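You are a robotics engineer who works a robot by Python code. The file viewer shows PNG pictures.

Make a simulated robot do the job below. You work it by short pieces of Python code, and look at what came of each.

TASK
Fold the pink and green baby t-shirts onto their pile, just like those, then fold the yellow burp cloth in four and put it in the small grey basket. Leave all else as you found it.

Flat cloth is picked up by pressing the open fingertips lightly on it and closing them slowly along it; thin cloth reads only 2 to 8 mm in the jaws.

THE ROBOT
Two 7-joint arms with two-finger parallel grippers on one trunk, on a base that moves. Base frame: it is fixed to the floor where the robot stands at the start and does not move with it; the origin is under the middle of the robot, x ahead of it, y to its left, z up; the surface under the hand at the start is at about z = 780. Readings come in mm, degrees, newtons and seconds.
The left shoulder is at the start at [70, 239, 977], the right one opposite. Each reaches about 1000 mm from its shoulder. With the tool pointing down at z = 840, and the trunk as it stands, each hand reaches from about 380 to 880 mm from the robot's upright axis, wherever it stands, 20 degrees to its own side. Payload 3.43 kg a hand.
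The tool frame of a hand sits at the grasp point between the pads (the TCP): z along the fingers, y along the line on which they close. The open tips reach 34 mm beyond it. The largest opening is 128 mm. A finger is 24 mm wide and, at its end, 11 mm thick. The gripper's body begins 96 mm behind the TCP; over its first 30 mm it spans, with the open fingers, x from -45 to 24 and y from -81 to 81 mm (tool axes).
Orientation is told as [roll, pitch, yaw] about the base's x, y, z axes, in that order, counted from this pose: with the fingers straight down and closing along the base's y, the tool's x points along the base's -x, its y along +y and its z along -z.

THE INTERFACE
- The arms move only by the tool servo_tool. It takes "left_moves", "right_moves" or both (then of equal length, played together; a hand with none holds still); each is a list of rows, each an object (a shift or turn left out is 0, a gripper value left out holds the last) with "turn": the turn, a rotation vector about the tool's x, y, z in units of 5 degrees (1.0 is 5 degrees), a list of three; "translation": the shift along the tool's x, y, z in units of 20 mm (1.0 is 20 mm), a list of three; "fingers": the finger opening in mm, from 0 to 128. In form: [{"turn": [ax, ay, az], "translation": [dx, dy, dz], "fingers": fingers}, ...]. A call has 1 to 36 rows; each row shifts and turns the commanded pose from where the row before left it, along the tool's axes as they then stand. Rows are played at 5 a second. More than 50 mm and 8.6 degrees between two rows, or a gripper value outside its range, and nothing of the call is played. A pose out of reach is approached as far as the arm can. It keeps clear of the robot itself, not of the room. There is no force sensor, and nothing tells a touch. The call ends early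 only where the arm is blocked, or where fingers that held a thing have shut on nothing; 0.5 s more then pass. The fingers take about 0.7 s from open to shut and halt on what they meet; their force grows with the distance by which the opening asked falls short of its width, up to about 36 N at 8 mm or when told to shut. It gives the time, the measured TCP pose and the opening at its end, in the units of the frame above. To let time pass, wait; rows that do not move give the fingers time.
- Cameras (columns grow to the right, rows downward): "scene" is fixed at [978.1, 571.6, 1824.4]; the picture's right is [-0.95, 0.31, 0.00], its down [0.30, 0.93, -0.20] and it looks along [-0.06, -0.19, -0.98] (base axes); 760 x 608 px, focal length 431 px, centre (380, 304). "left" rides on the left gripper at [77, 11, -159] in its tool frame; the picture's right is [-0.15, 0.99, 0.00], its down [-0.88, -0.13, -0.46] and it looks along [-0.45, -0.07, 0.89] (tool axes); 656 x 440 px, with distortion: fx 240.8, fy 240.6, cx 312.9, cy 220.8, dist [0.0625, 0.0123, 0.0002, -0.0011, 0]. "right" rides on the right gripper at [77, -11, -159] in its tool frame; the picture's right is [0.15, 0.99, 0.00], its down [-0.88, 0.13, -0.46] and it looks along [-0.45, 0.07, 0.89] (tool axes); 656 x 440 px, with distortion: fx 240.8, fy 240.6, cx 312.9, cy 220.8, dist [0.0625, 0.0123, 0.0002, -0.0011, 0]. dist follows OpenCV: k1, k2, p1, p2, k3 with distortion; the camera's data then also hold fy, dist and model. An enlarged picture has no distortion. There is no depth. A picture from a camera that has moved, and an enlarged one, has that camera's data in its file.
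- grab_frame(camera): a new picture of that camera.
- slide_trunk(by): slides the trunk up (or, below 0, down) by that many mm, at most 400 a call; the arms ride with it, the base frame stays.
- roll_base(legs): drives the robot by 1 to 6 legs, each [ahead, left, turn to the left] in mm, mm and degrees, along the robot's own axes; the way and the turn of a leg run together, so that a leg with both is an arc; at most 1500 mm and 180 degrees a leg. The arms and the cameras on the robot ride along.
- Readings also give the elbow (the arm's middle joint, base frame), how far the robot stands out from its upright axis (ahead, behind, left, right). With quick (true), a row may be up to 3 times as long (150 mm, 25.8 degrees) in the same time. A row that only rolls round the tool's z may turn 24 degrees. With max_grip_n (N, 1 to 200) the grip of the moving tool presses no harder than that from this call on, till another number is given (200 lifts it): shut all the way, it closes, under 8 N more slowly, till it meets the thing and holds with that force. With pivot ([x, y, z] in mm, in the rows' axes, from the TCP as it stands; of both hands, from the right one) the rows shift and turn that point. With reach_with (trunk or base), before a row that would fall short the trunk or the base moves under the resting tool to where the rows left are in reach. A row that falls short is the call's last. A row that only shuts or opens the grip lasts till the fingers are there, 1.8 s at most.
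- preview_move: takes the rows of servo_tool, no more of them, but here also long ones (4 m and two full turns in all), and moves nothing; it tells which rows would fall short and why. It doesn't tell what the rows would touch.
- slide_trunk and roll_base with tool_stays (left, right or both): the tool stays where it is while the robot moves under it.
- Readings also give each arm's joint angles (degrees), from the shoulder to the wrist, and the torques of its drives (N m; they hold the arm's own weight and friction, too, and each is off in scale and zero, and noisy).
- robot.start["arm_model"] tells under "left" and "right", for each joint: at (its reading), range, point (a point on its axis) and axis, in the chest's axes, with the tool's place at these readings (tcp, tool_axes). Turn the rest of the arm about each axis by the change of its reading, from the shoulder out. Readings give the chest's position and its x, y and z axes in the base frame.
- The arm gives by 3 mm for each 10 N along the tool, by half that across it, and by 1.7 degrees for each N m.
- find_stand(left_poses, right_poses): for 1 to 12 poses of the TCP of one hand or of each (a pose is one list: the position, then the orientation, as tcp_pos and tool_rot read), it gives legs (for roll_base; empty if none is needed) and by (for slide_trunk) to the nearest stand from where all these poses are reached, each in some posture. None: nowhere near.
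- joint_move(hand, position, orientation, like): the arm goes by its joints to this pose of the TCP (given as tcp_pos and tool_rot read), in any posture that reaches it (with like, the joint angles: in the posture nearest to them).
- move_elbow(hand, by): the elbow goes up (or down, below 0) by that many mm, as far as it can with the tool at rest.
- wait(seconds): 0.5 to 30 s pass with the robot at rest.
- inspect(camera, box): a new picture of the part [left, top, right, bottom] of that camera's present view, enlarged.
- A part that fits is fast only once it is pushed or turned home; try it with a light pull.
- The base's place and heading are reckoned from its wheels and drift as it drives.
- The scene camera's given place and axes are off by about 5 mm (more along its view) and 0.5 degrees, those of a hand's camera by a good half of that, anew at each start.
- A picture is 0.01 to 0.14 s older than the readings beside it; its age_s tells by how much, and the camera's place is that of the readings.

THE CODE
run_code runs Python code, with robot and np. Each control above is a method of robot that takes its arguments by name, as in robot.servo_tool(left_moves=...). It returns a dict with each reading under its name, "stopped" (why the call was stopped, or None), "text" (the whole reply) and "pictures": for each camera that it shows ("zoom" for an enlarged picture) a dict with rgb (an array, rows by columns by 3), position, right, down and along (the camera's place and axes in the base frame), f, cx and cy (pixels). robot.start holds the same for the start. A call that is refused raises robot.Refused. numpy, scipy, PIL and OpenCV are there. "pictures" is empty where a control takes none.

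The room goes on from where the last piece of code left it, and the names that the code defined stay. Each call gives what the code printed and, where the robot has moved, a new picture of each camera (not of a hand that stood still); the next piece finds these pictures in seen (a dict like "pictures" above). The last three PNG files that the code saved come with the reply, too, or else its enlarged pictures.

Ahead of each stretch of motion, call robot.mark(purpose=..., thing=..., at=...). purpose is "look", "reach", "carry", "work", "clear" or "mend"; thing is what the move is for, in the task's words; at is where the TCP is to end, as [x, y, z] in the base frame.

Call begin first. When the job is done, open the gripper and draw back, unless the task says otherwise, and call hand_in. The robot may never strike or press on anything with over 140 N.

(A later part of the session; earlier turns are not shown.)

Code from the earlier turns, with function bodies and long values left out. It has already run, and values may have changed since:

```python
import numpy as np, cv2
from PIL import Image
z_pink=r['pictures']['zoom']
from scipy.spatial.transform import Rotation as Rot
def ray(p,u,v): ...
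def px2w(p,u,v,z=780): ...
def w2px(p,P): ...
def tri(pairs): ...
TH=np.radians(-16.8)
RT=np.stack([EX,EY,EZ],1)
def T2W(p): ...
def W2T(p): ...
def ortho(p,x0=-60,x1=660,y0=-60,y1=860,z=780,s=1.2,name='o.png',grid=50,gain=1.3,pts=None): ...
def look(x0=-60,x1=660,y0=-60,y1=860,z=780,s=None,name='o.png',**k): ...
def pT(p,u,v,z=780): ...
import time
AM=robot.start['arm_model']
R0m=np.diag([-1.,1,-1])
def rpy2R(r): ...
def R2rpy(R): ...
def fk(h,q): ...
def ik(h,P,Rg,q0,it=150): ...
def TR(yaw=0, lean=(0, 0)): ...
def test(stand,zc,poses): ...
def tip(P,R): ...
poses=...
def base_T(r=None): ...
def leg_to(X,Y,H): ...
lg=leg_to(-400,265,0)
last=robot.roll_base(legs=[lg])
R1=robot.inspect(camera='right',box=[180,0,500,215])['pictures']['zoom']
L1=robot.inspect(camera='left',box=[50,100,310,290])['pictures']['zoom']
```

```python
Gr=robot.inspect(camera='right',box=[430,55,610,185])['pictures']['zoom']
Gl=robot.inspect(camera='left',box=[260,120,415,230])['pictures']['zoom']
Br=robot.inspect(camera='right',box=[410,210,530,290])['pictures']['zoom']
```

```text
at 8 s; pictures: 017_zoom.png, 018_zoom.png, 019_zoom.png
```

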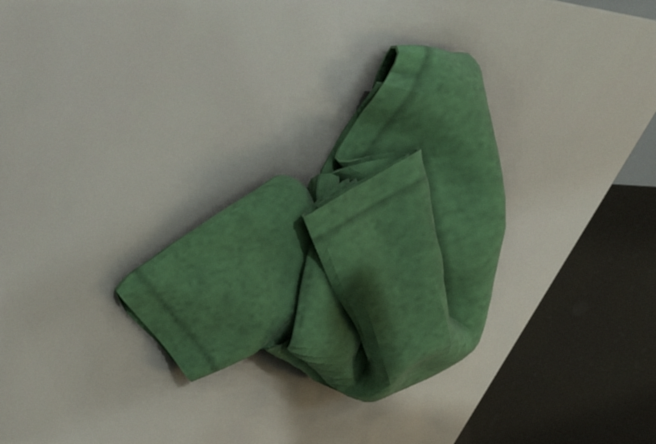

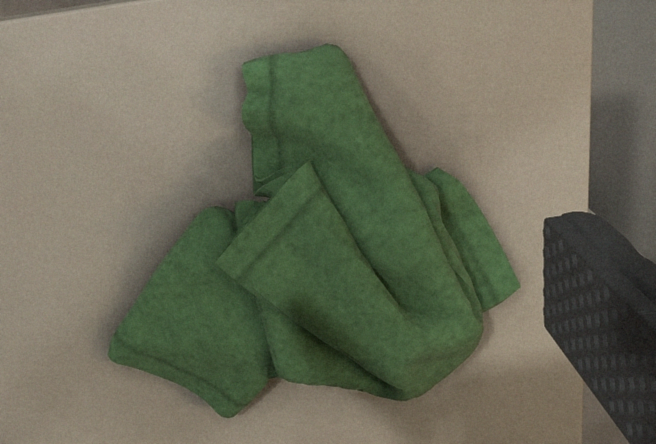

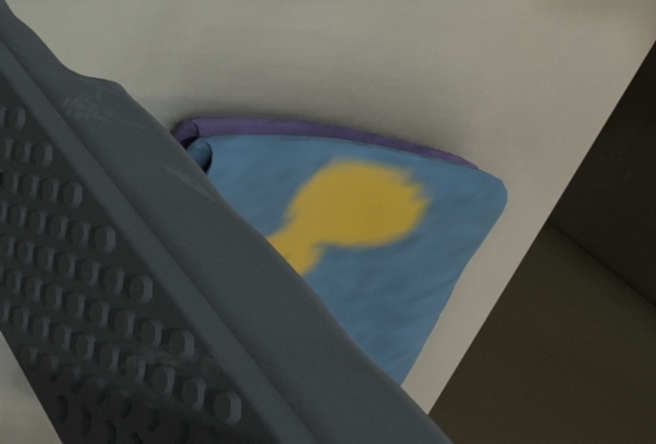

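```python
from scipy.interpolate import PchipInterpolator
OFF=np.array([0.,5.,0.])
cmd={};fing={'left':128.,'right':128.}
def sync(h=None):
    for k in ([h] if h else ['left','right']):
        cmd[k]=(np.array(last[k+'_tcp_pos'],float),rpy2R(last[k+'_tool_rot']))
sync()
def cur(h):
    P,R=cmd[h]; Rt=RT.T@R; return W2T(P)+34*Rt[:,2]-OFF,Rt
def meas(h):
    Rt=RT.T@rpy2R(last[h+'_tool_rot']); return W2T(last[h+'_tcp_pos'])+34*Rt[:,2]-OFF,Rt
def plan(h,wps,ns,lin=False):
    # wps: (tip xyz in table axes or None, R or None, opening or None); ns rows per stretch
    p0,Rr=cur(h); Ps=[p0];Rs=[Rr];Fs=[fing[h]]
    for p,R,f in wps:
        Ps.append(np.array(Ps[-1] if p is None else p,float));Rs.append(Rs[-1] if R is None else R);Fs.append(Fs[-1] if f is None else f)
    t=np.r_[0,np.cumsum(ns)];tt=np.arange(1,t[-1]+1)
    def itp(V):
        V=np.array(V,float)
        if lin: return np.stack([np.interp(tt,t,V[:,i]) for i in range(V.shape[1])],1)
        return PchipInterpolator(np.r_[-1,t,t[-1]+1],np.r_[V[:1],V,V[-1:]],axis=0)(tt)
    P=itp(Ps); s=itp(np.arange(len(Ps))[:,None])[:,0]; F=np.interp(tt,t,Fs)
    out=[]
    for p,si,f in zip(P,s,F):
        i=min(int(si),len(Rs)-2);a=si-i
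        R=Rs[i]@Rot.from_rotvec(Rot.from_matrix(Rs[i].T@Rs[i+1]).as_rotvec()*a).as_matrix()
        out.append((T2W(p+OFF-34*R[:,2]),RT@R,float(f)))
    return out
def rows_of(h,pl):
    P,R=cmd[h];rows=[];f0=fing[h]
    for p,r,f in pl:
        row={'translation':(R.T@(p-P)/20).tolist(),'turn':(Rot.from_matrix(R.T@r).as_rotvec(degrees=True)/5).tolist()}
        if abs(f-f0)>1e-6: row['fingers']=round(f,1)
        rows.append(row);P,R,f0=p,r,f
    return rows
def status():
    for h in ['left','right']:
        m,Rm=meas(h);c,Rc=cur(h)
        print(h,'tip',m.round(1),'dev',(m-c).round(1),'ang%.1f'%np.degrees(Rot.from_matrix(Rm@Rc.T).magnitude()),'w',last[h+'_width'],'q',np.round(last[h+' angles' if False else h+'_joint angles']).astype(int).tolist(),'elb',W2T(last[h+'_elbow']).round(0))
    print('t',last['t'],'stopped',last['stopped'],'chest z',last['chest position'][2])
def go(ns,L=None,R=None,lin=False,preview=False,show=True,**kw):
    global last
    pls={h:plan(h,w,ns,lin) for h,w in (('left',L),('right',R)) if w}
    rows={h:rows_of(h,pl) for h,pl in pls.items()}
    mt=max(np.linalg.norm(r['translation'])*20 for rr in rows.values() for r in rr);ma=max(np.linalg.norm(r['turn'])*5 for rr in rows.values() for r in rr)
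    if preview:
        print('max step %.0f mm %.1f deg'%(mt,ma)); print(robot.preview_move(**{h+'_moves':r[:36] for h,r in rows.items()})['text']);return
    assert kw.get('quick') or (mt<=50 and ma<=8.6),(mt,ma)
    n=sum(ns)
    for a in range(0,n,36):
        last=robot.servo_tool(**{h+'_moves':r[a:a+36] for h,r in rows.items()},**kw)
        for h,pl in pls.items():
            e=pl[min(a+36,n)-1];cmd[h]=(e[0],e[1]);fing[h]=e[2]
        if last['stopped']:
            print('STOPPED',last['text']);status();sync();return False
    if show: status()
    return True
def mark(purpose,thing,p): robot.mark(purpose=purpose,thing=thing,at=[float(x) for x in T2W(np.array(p,float)+OFF+[0,0,34])])
D=TR()
mark('reach','pink baby t-shirt',[343,190,800])
args=dict(ns=[8,8],L=[([40,300,930],D,70),([35,190,803],D,36)],R=[([320,200,930],D,70),([342,190,803],D,36)])
go(**args,preview=True)
go(**args)
```

```text
max step 62 mm 0.1 deg
every row is in reach
Traceback (most recent call last):
  File "code10", line 64, in <module>
    go(**args)
    ~~^^^^^^^^
  File "code10", line 49, in go
    assert kw.get('quick') or (mt<=50 and ma<=8.6),(mt,ma)
           ^^^^^^^^^^^^^^^^^^^^^^^^^^^^^^^^^^^^^^^
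AssertionError: (np.float64(61.789964302207956), np.float64(0.062140558871003906))
at 8 s; pictures: scene
```

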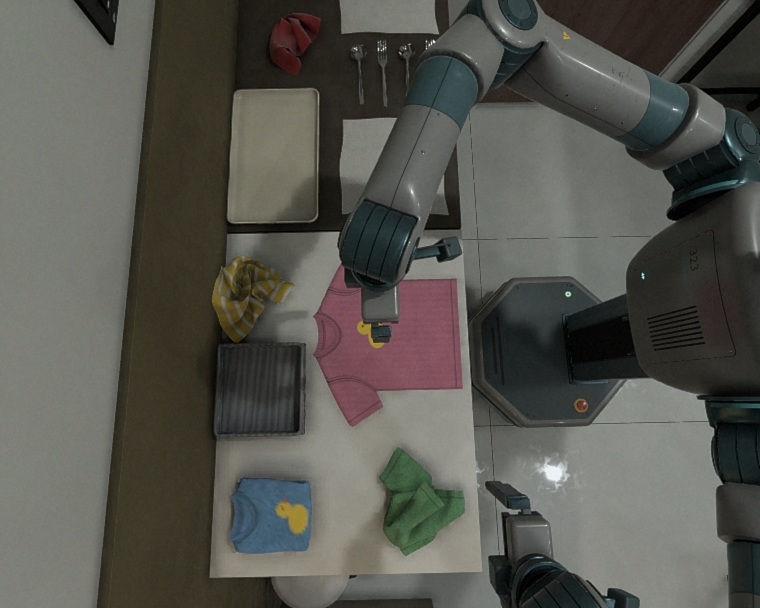

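```python
args['ns']=[11,7]
go(**args)
```

```text
left tip [ 33.7 189.2 804.3] dev [-1.3 -0.8  1.3] ang0.3 w 36.0 q [98, 1, -114, 110, 89, -65, 108] elb [  89.  494. 1221.]
right tip [340.9 189.2 804.3] dev [-1.1 -0.8  1.3] ang0.1 w 36.0 q [87, 12, -102, 59, -86, 77, -133] elb [  86.  -23. 1148.]
t 12.5 stopped None chest z 1176.8
at 13 s; pictures: scene, right, left
```

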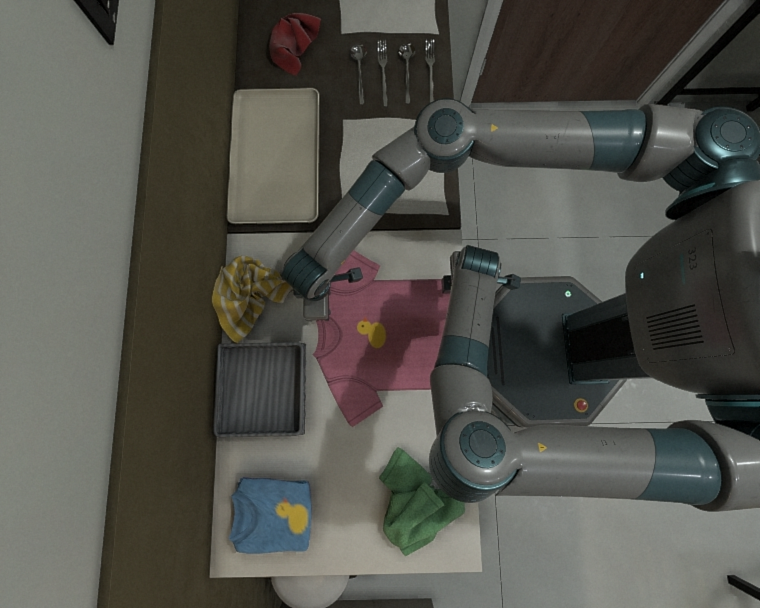

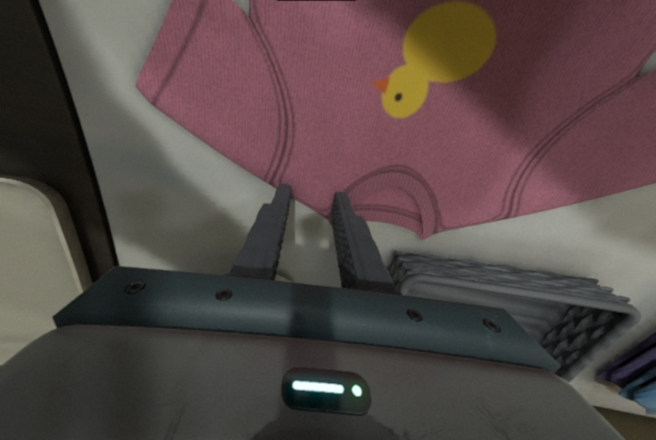

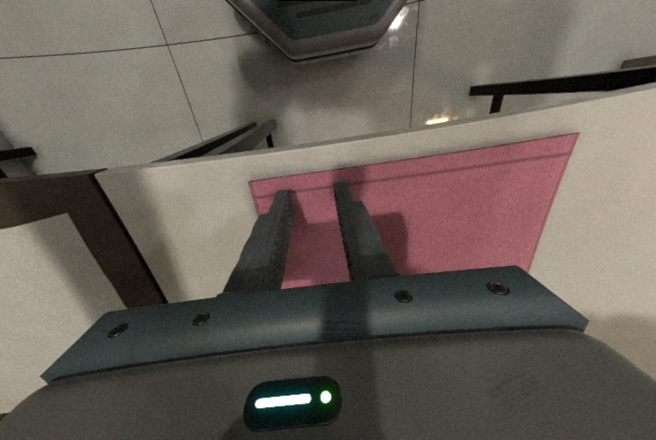

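```python
R2=robot.inspect(camera='right',box=[120,0,560,270])['pictures']['zoom']
L2=robot.inspect(camera='left',box=[220,100,600,290])['pictures']['zoom']
a=ortho(R2,200,420,20,400,name=None,s=2,grid=20,gain=1.3)
b=ortho(L2,-20,100,40,420,name=None,s=2,grid=20,gain=1.3)
Image.fromarray(np.vstack([a,b])).save('o.png')
pz=robot.inspect(camera='right',box=[560,310,656,420])['pictures']['zoom']
Image.fromarray(np.clip(pz['rgb']*1.8,0,255).astype(np.uint8)).save('o2.png')
```

```text
at 13 s; pictures: o.png, o2.png
```

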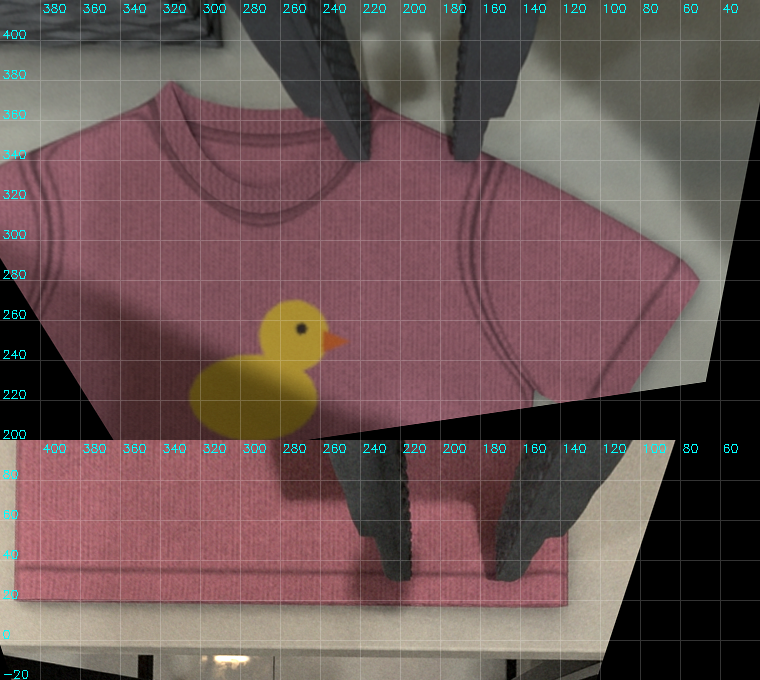

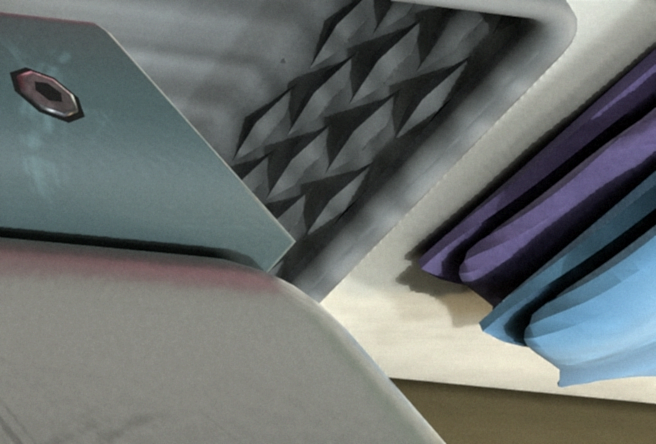

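```python
mark('reach','pink baby t-shirt',[342,190,780])
t0={h:np.array(last[h+'_joint torques']) for h in ('left','right')}
go([4],L=[([36,191,780],D,None)],R=[([342,190,780],D,None)])
for h in t0: print(np.array(last[h+'_joint torques'])-t0[h])
```

```text
left tip [ 34.7 190.2 782.8] dev [-1.3 -0.8  2.8] ang0.2 w 36.0 q [96, 1, -116, 109, 87, -64, 108] elb [  91.  492. 1204.]
right tip [341.4 189.5 782.9] dev [-0.6 -0.5  2.9] ang0.1 w 36.0 q [85, 12, -102, 58, -87, 76, -134] elb [  85.  -18. 1135.]
t 13.8 stopped None chest z 1177.0
[-1.79 -0.54 -1.22 -0.32 -0.08  0.02 -0.06]
[-4.46 -1.97 -0.8   0.23  0.27 -0.19  0.03]
at 14 s; pictures: scene, right, left
```

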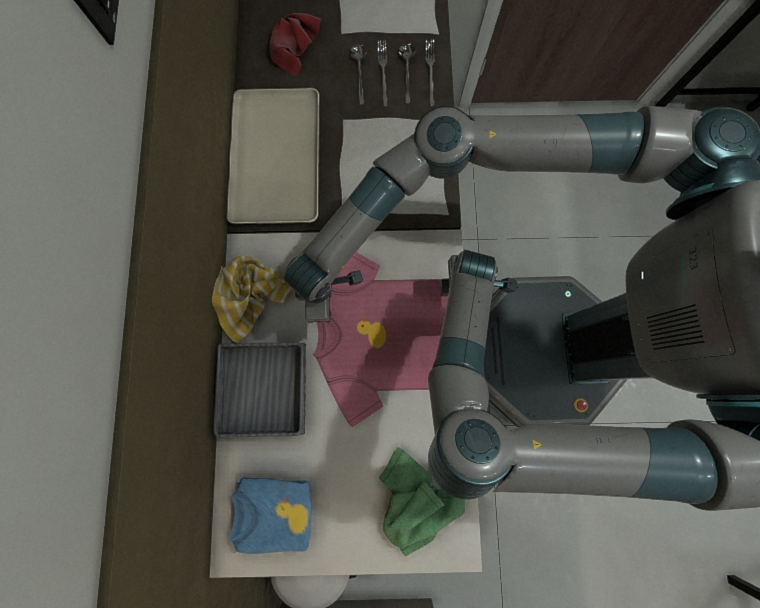

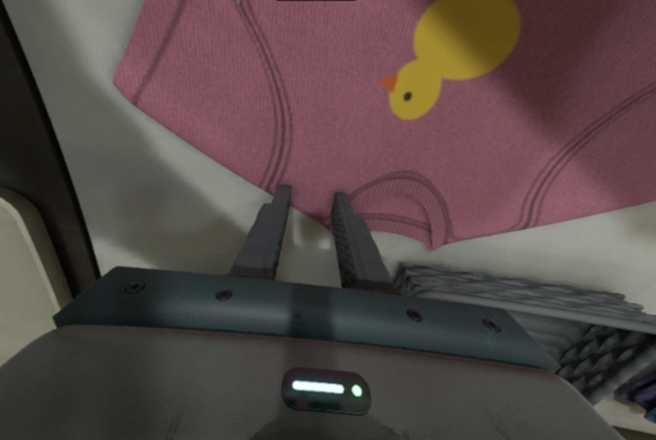

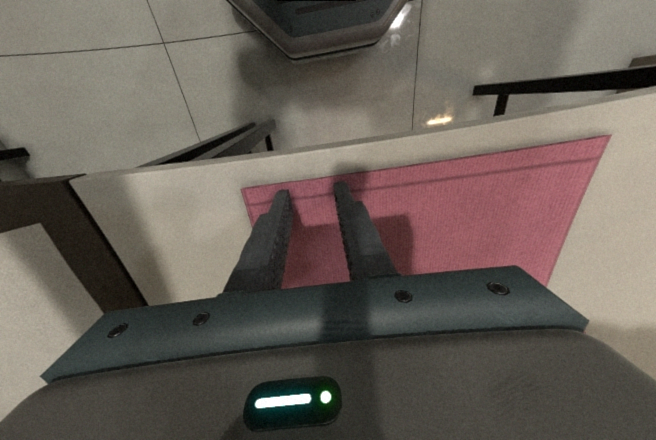

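```python
mark('work','pink baby t-shirt',[342,190,780])
go([6,1],L=[(None,None,0),(None,None,0)],R=[(None,None,0),(None,None,0)])
def zz(h,name,box=(230,130,400,270),gain=1.3):
    p=robot.inspect(camera=h,box=list(box))['pictures']['zoom']
    Image.fromarray(np.clip(p['rgb']*gain,0,255).astype(np.uint8)).save(name);return p
zz('left','o.png');zz('right','o2.png')
```

```text
left tip [ 35.1 189.9 782.7] dev [-0.9 -1.1  2.7] ang0.2 w 6.4 q [95, 1, -116, 109, 87, -64, 107] elb [  91.  493. 1204.]
right tip [341.5 189.9 783. ] dev [-0.5 -0.1  3. ] ang0.3 w 3.2 q [85, 12, -102, 57, -87, 76, -134] elb [  85.  -17. 1134.]
t 20.8 stopped None chest z 1176.8
at 21 s; pictures: scene, right, left, o.png, o2.png
```

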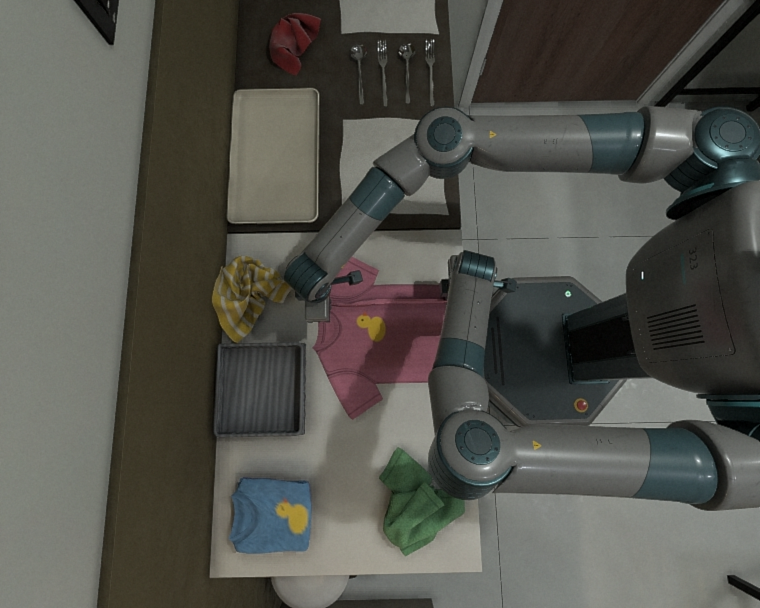

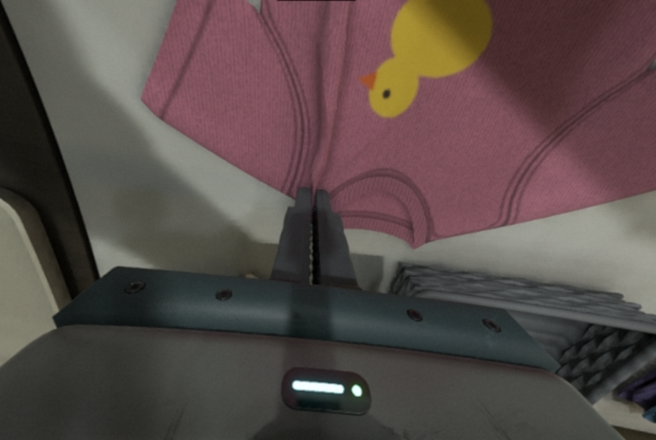

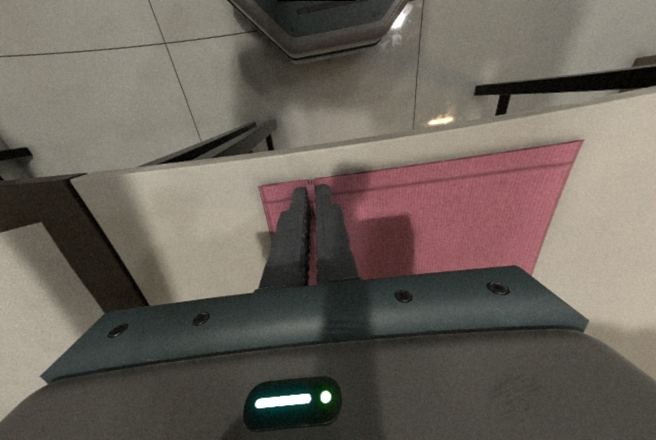

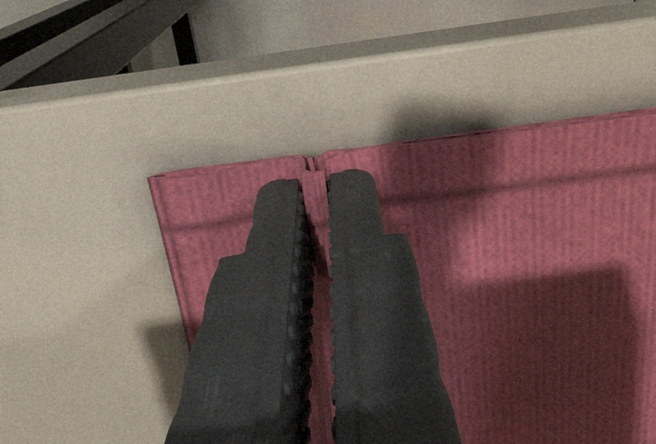

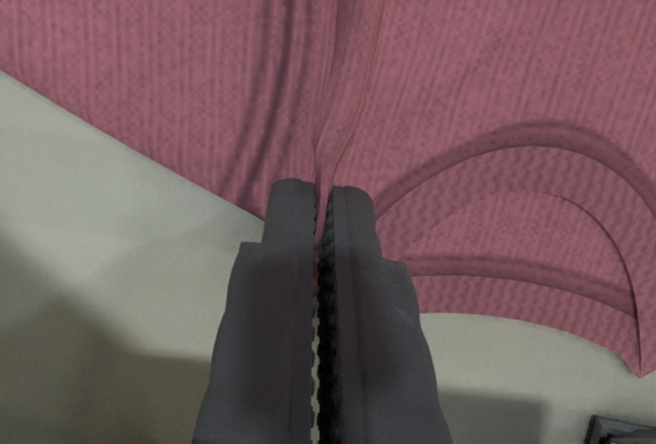

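```python
mark('work','pink baby t-shirt',[343,315,935])
go([6,6],L=[([35,235,860],TR(0,(0,5)),None),([34,315,935],TR(0,(0,15)),None)],R=[([343,235,860],TR(0,(0,5)),None),([343,315,935],TR(0,(0,15)),None)])
```

```text
left tip [ 32.7 314.8 936. ] dev [-1.3 -0.2  1. ] ang0.1 w 3.2 q [113, 10, -111, 119, 106, -80, 101] elb [  61.  558. 1334.]
right tip [342.6 314.4 936.1] dev [-0.4 -0.6  1.1] ang0.3 w 3.2 q [93, 7, -91, 56, -78, 79, -132] elb [  90.   17. 1196.]
t 23.8 stopped None chest z 1176.1
at 24 s; pictures: scene, right, left
```

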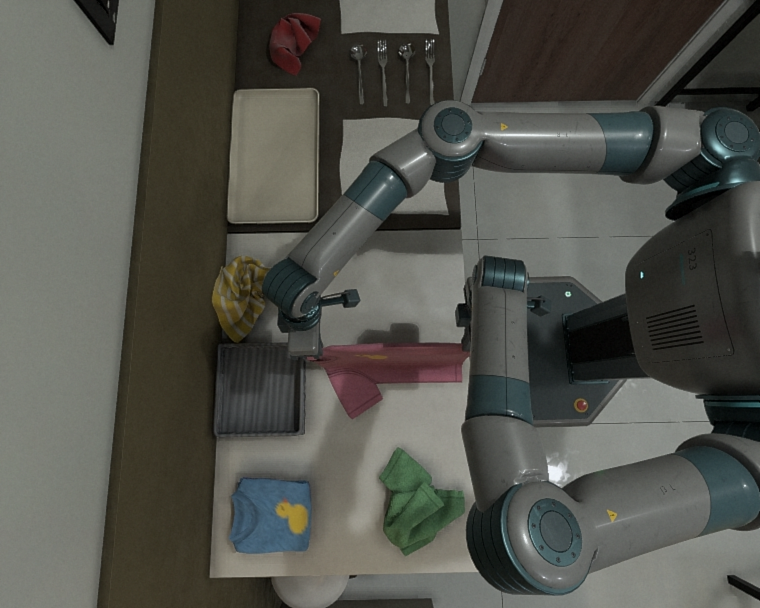

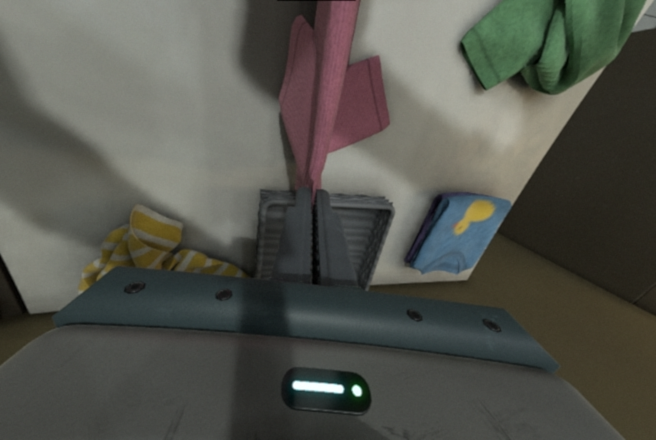

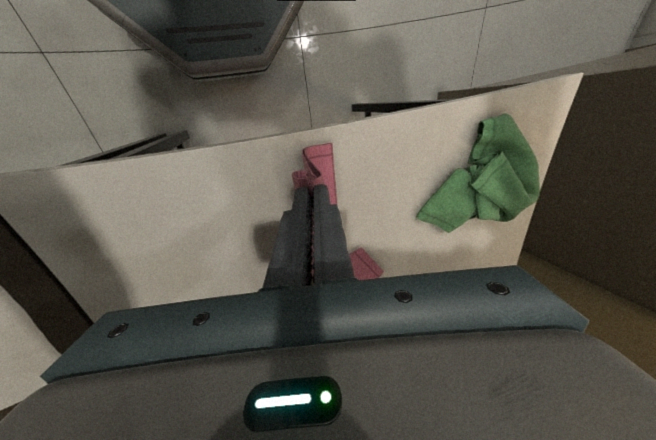

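```python
zz('left','o.png',(260,130,370,220));zz('right','o2.png',(230,0,430,210))
p=look(-40,420,180,500,name='o3.png',grid=20)
```

```text
at 24 s; pictures: o.png, o2.png, o3.png
```

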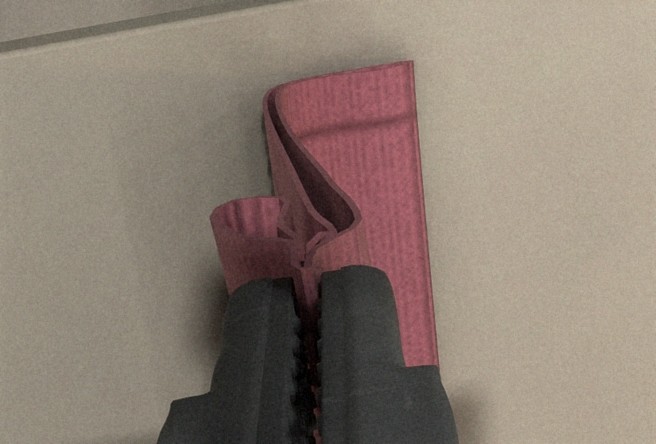

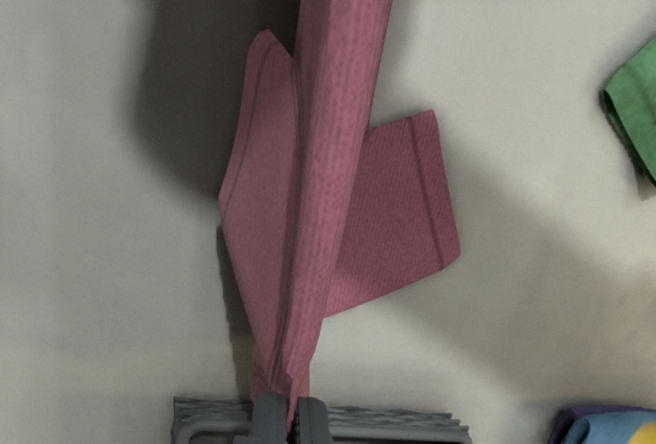

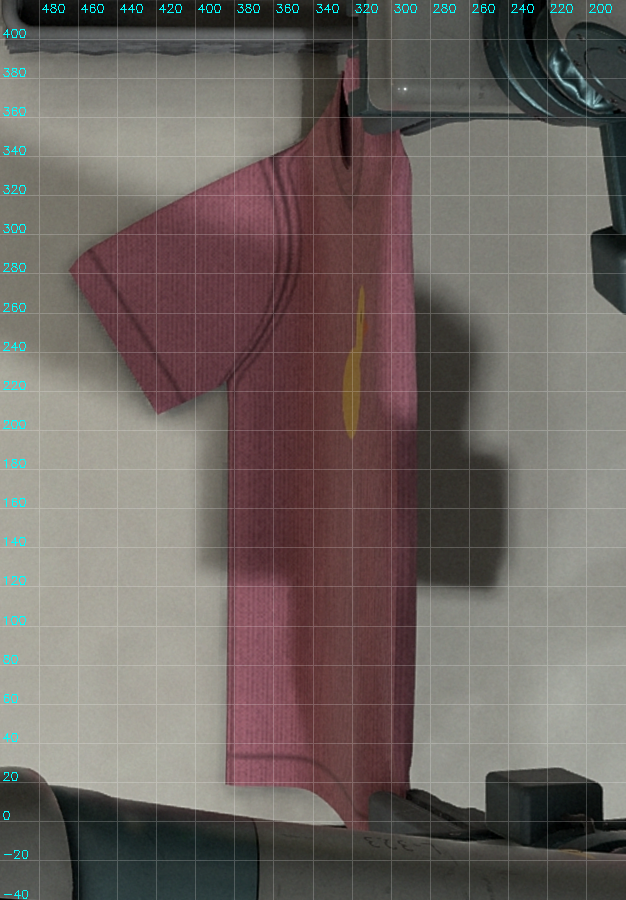

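```python
mark('work','pink baby t-shirt',[343,135,792])
path=[(270,917,22),(222,876,28),(182,829,30),(135,792,30)]
args=dict(ns=[4,4,4,5],L=[([34,y,z],TR(0,(0,l)),None) for y,z,l in path],R=[([343,y,z],TR(0,(0,l)),None) for y,z,l in path])
go(**args,preview=True)
```

```text
max step 18 mm 2.3 deg
every row is in reach
at 24 s; pictures: scene
```

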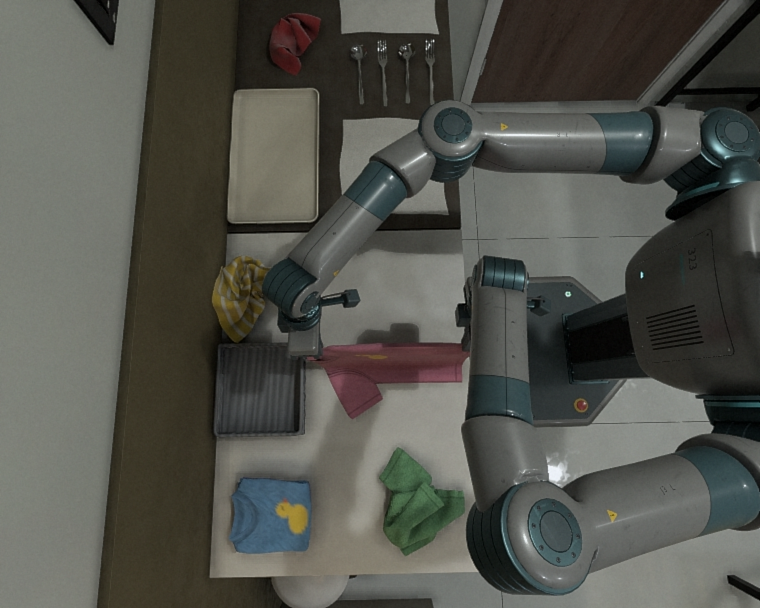

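```python
go(**args)
zz('left','o.png',(230,120,430,260));zz('right','o2.png',(230,0,560,260))
```

```text
left tip [ 32.6 134.6 793.2] dev [-1.4 -0.4  1.2] ang0.3 w 3.2 q [88, -24, -114, 76, 99, -97, 98] elb [  42.  318. 1157.]
right tip [342.1 133.6 792.7] dev [-0.9 -1.4  0.7] ang0.2 w 3.2 q [76, 29, -87, 61, -72, 66, -156] elb [  40. -143. 1089.]
t 28.3 stopped None chest z 1181.6
at 28 s; pictures: scene, right, left, o.png, o2.png
```

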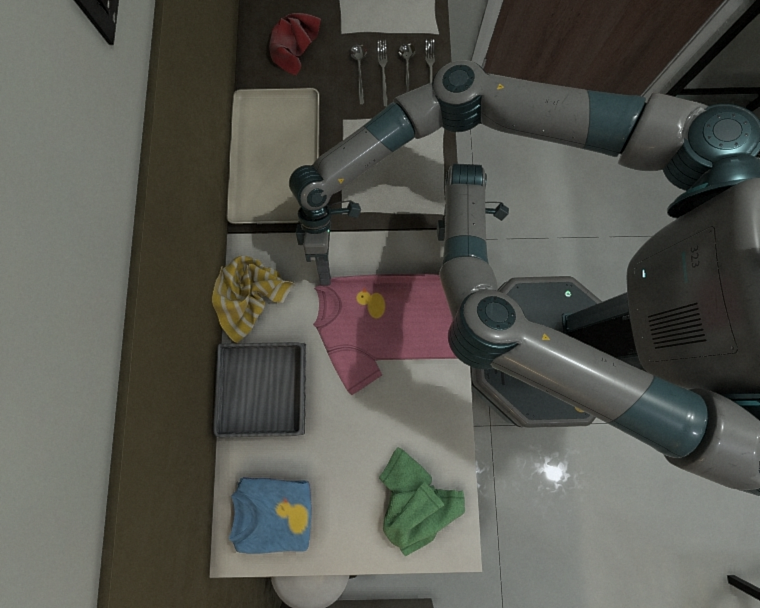

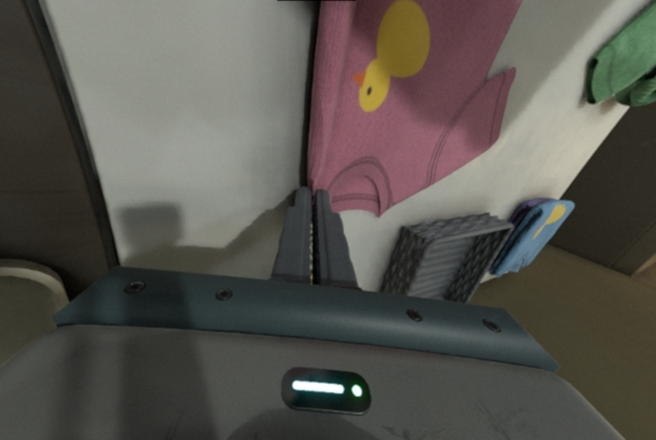

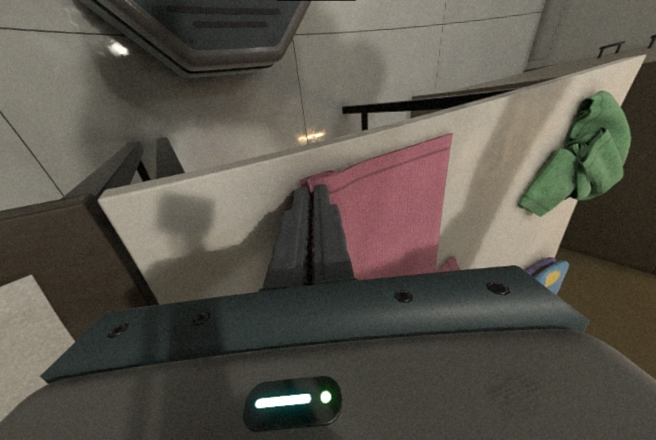

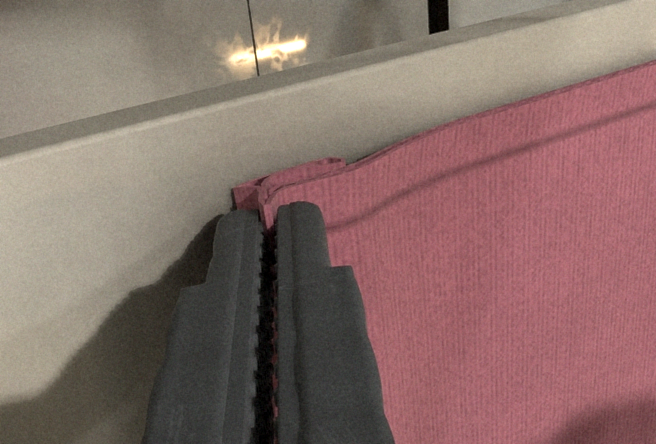

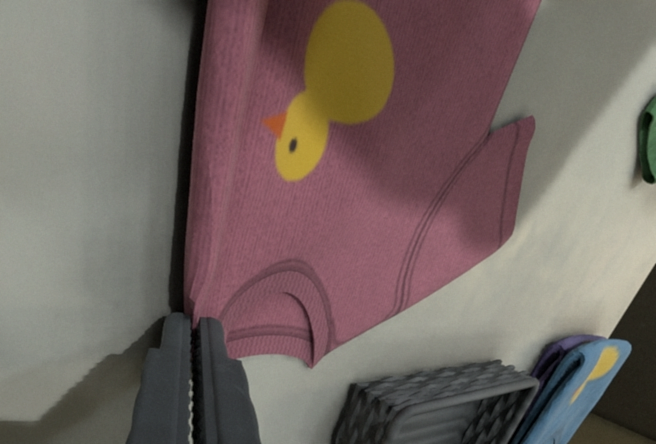

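```python
zz('left','o.png',(290,160,360,207),1.6)
p=look(-20,400,80,440,name='o2.png',grid=20,gain=1.6)
```

```text
at 28 s; pictures: o.png, o2.png
```

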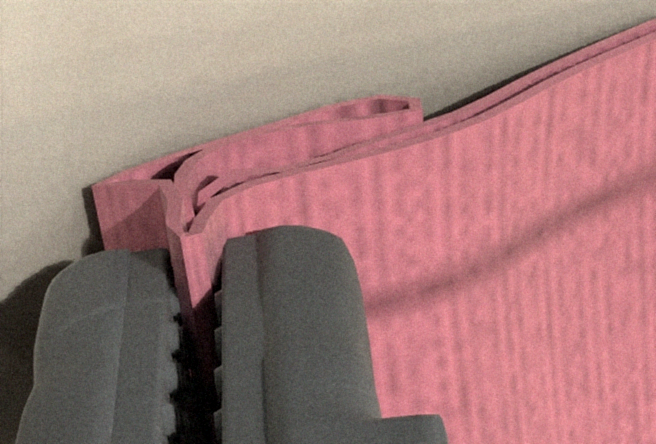

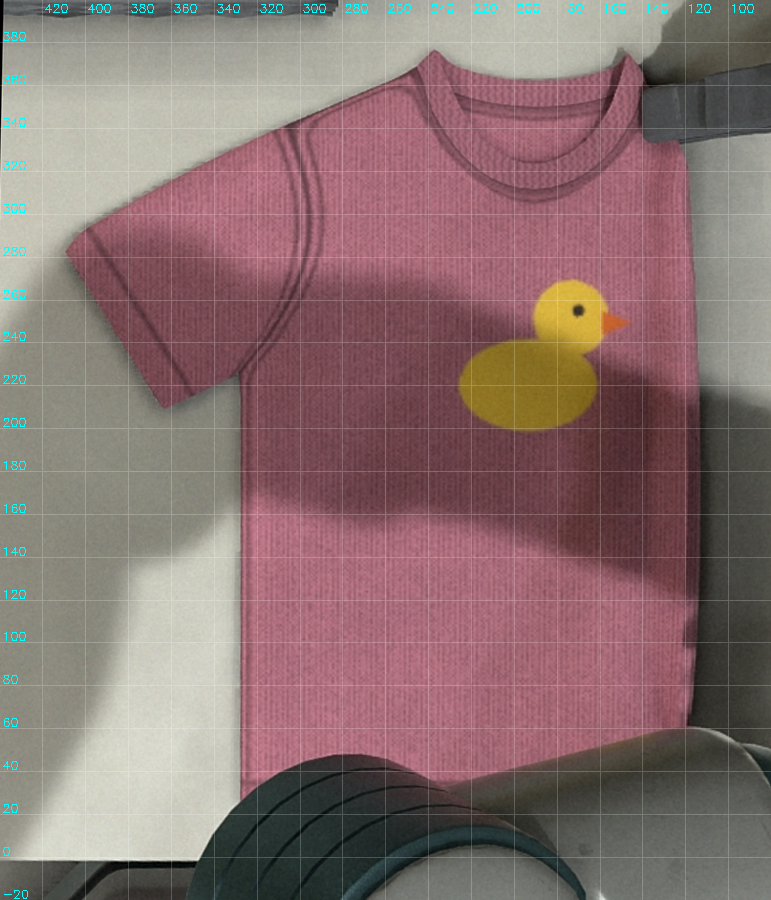

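```python
p=zz('left','o.png',(280,120,470,240),1.6)
ortho(p,0,60,110,230,z=783,s=8,name='o2.png',grid=10,gain=1.5)
```

```text
at 28 s; pictures: o.png, o2.png
```

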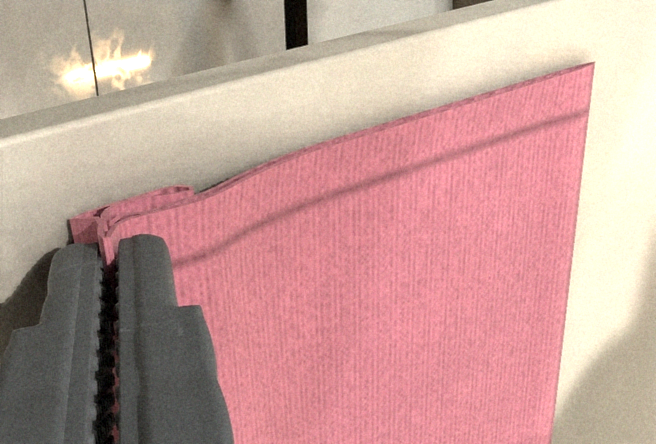

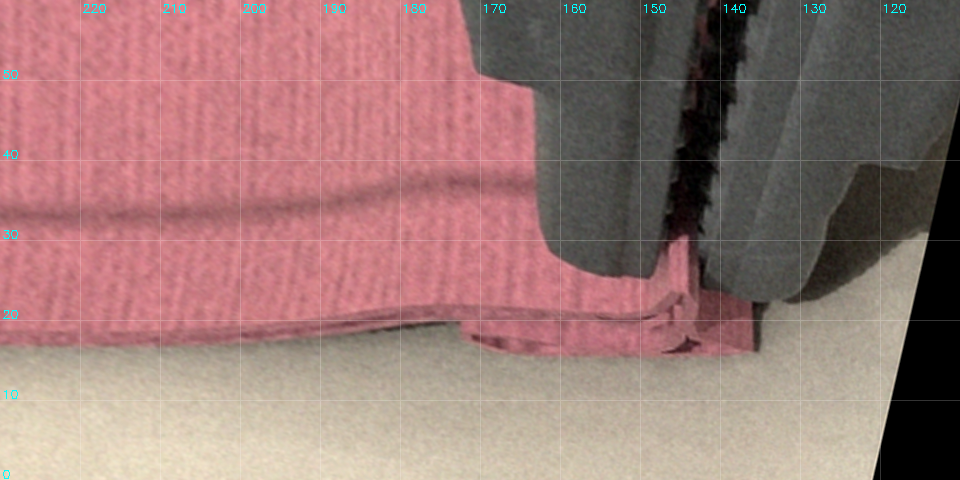

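```python
mark('clear','pink baby t-shirt',[303,130,830])
go([3,3,5],L=[([34,133,794],None,20),([34,120,812],TR(0,(0,24)),30),([-4,135,830],D,36)],R=[([343,133,794],None,20),([343,120,812],TR(0,(0,24)),30),([303,135,830],D,36)])
mark('reach','pink baby t-shirt',[343,267,830])
last=robot.roll_base(legs=[[40,132,0]]);sync();print(base_T());status()
p=look(-20,400,80,440,name='o2.png',grid=20,gain=1.6)
```

```text
left tip [ -5.  133.7 831.4] dev [-1.  -1.3  1.4] ang0.4 w 36.4 q [91, -4, -102, 108, 86, -78, 113] elb [  88.  454. 1176.]
right tip [302.4 134.  830.9] dev [-0.6 -1.   0.9] ang0.1 w 36.8 q [89, 23, -100, 75, -88, 79, -128] elb [  68. -102. 1165.]
t 31.4 stopped None chest z 1178.0
[-3.68160263e+02  4.13957909e+02 -1.00000000e-01]
left tip [ 34.7 266.5 831.6] dev [0. 0. 0.] ang0.0 w 36.4 q [91, -4, -102, 109, 86, -78, 113] elb [ 129.  587. 1176.]
right tip [342.5 266.1 830.6] dev [0. 0. 0.] ang0.0 w 36.8 q [89, 23, -100, 75, -88, 79, -128] elb [ 108.   31. 1165.]
t 33.4 stopped None chest z 1178.0
at 33 s; pictures: scene, right, left, o2.png
```

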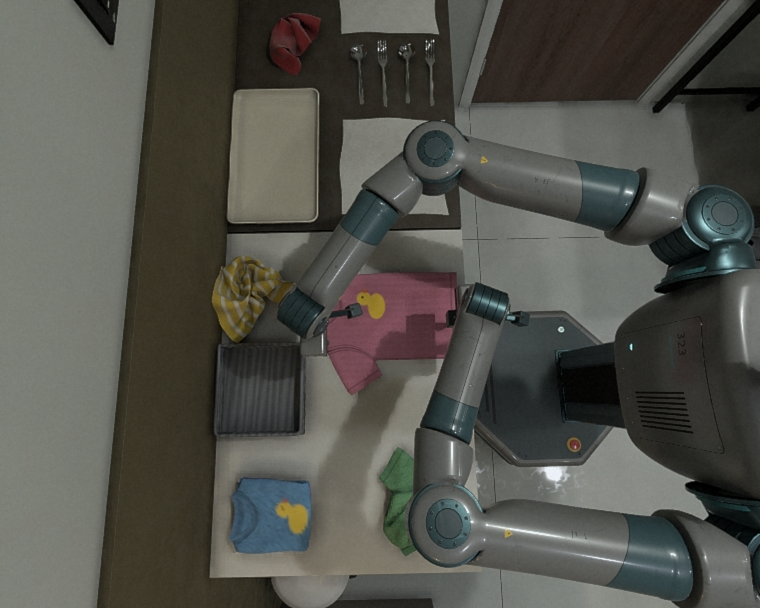

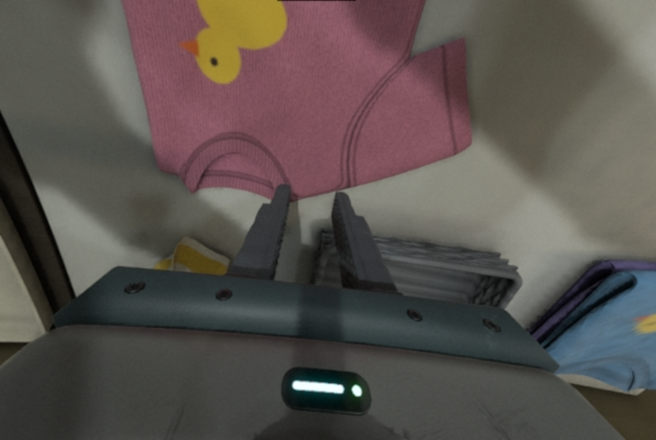

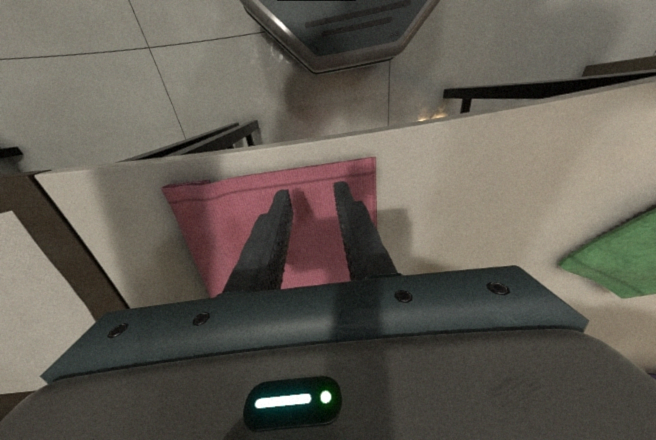

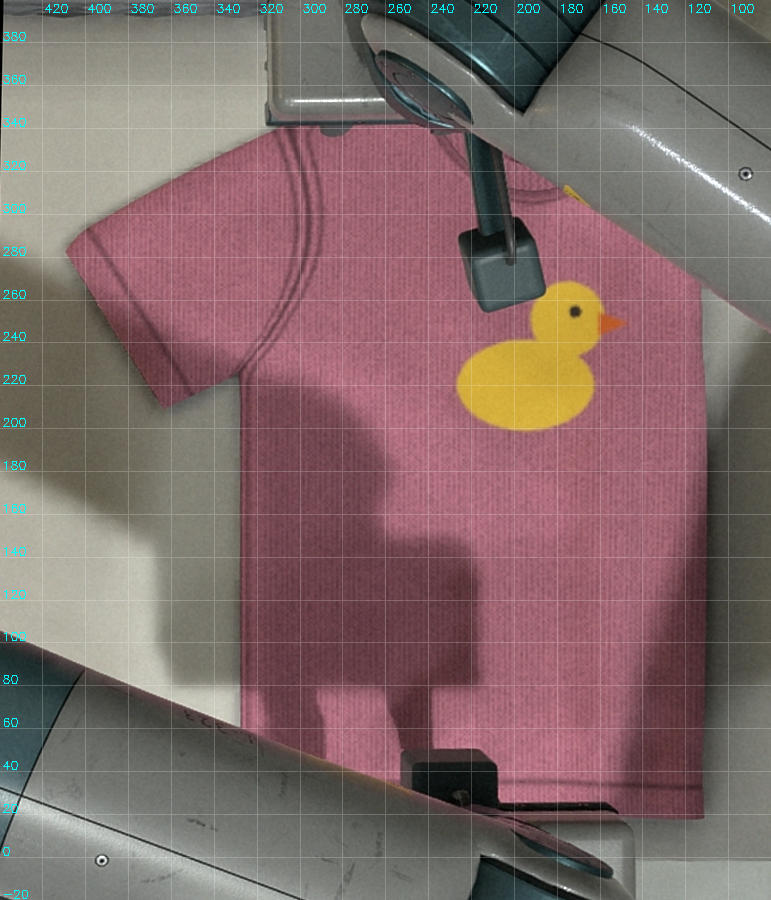

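```python
R2=robot.inspect(camera='right',box=[110,0,500,250])['pictures']['zoom']
L2=robot.inspect(camera='left',box=[140,110,420,290])['pictures']['zoom']
a=ortho(R2,200,420,80,440,z=784,name=None,s=2.5,grid=20,gain=1.3)
b=ortho(L2,-20,100,80,440,z=784,name=None,s=2.5,grid=20,gain=1.3)
Image.fromarray(np.vstack([a,b])).save('o.png')
zz('left','o2.png',(150,150,270,230),1.5)
```

```text
at 33 s; pictures: o.png, o2.png
```

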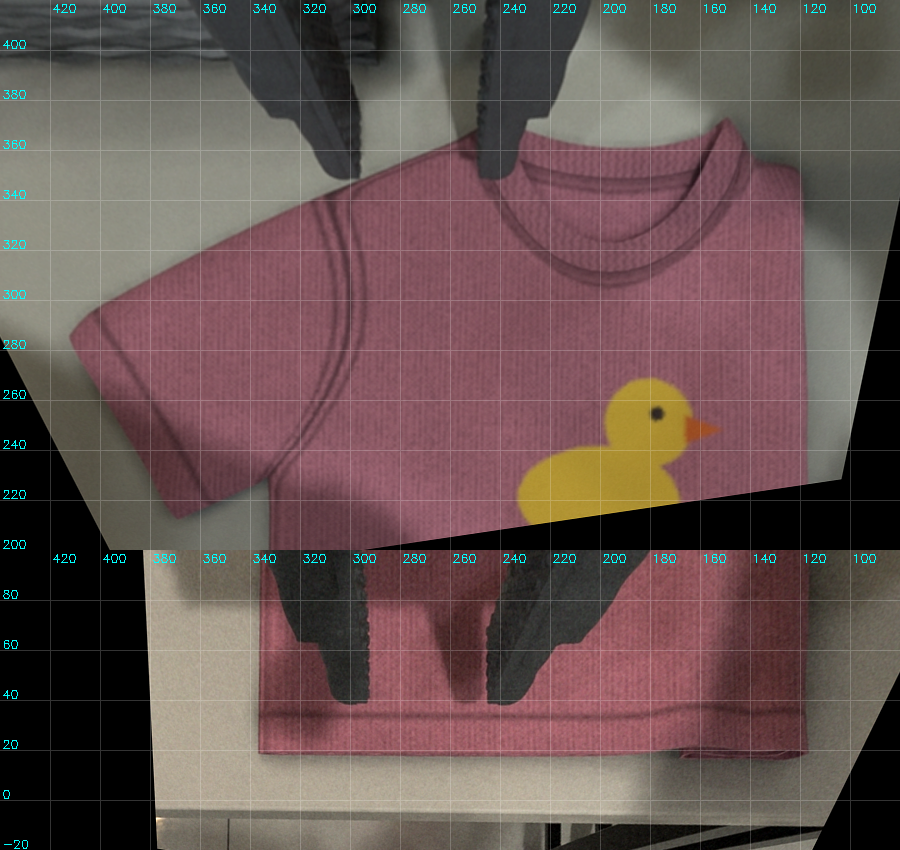

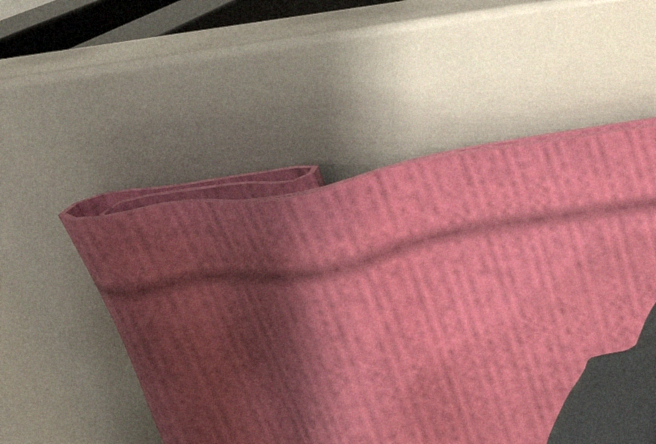

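```python
mark('reach','pink baby t-shirt',[343,262,782])
go([4,3],L=[([35,262,792],D,None),([35,262,781.5],D,None)],R=[([343,262,792],D,None),([343,262,781.5],D,None)])
```

```text
left tip [ 34.9 262.2 782.9] dev [-0.1  0.2  1.4] ang0.3 w 36.4 q [86, -5, -106, 106, 81, -76, 113] elb [ 126.  581. 1141.]
right tip [342.9 262.4 783.1] dev [-0.1  0.4  1.6] ang0.1 w 35.6 q [85, 22, -101, 73, -91, 76, -129] elb [ 108.   36. 1138.]
t 35.5 stopped None chest z 1178.1
at 36 s; pictures: scene, right, left
```

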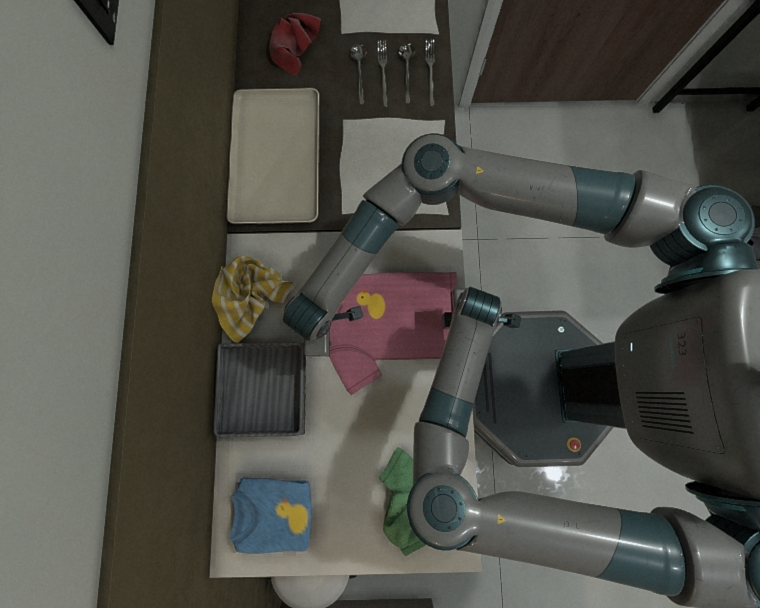

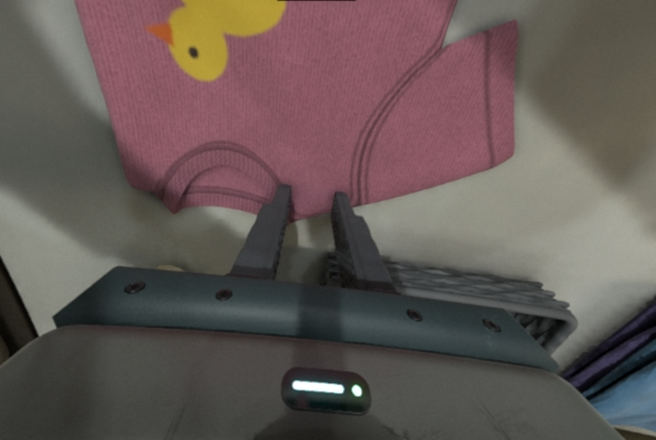

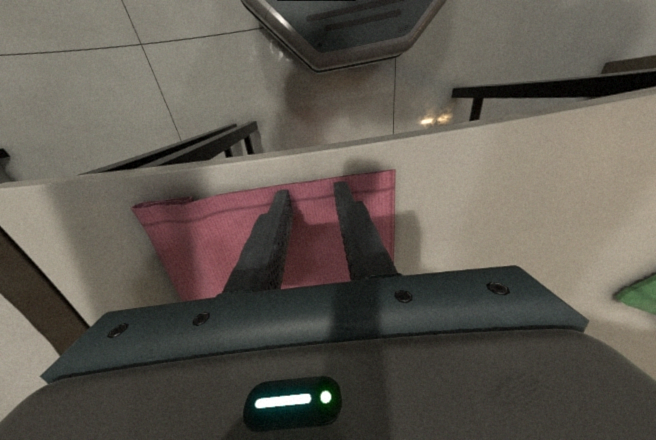

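```python
mark('work','pink baby t-shirt',[343,262,782])
def pinch(hands=('left','right'),n=8,dz=-0.3):
    w={h:[(cur(h)[0]+[0,0,dz],None,0),(None,None,0)] for h in hands}
    return go([n,1],L=w.get('left'),R=w.get('right'),lin=True)
pinch()
p=look(-20,400,80,440,name='o2.png',grid=20,gain=1.6)
zz('left','o.png',(140,130,400,260),1.5)
```

```text
left tip [ 34.6 261.9 783. ] dev [-0.4 -0.1  1.8] ang0.2 w 3.2 q [86, -5, -106, 106, 82, -76, 112] elb [ 126.  581. 1140.]
right tip [342.9 262.5 783.2] dev [-0.1  0.5  2. ] ang0.0 w 3.2 q [85, 23, -101, 73, -91, 76, -129] elb [ 108.   36. 1138.]
t 39.2 stopped None chest z 1178.0
at 39 s; pictures: scene, right, left, o2.png, o.png
```

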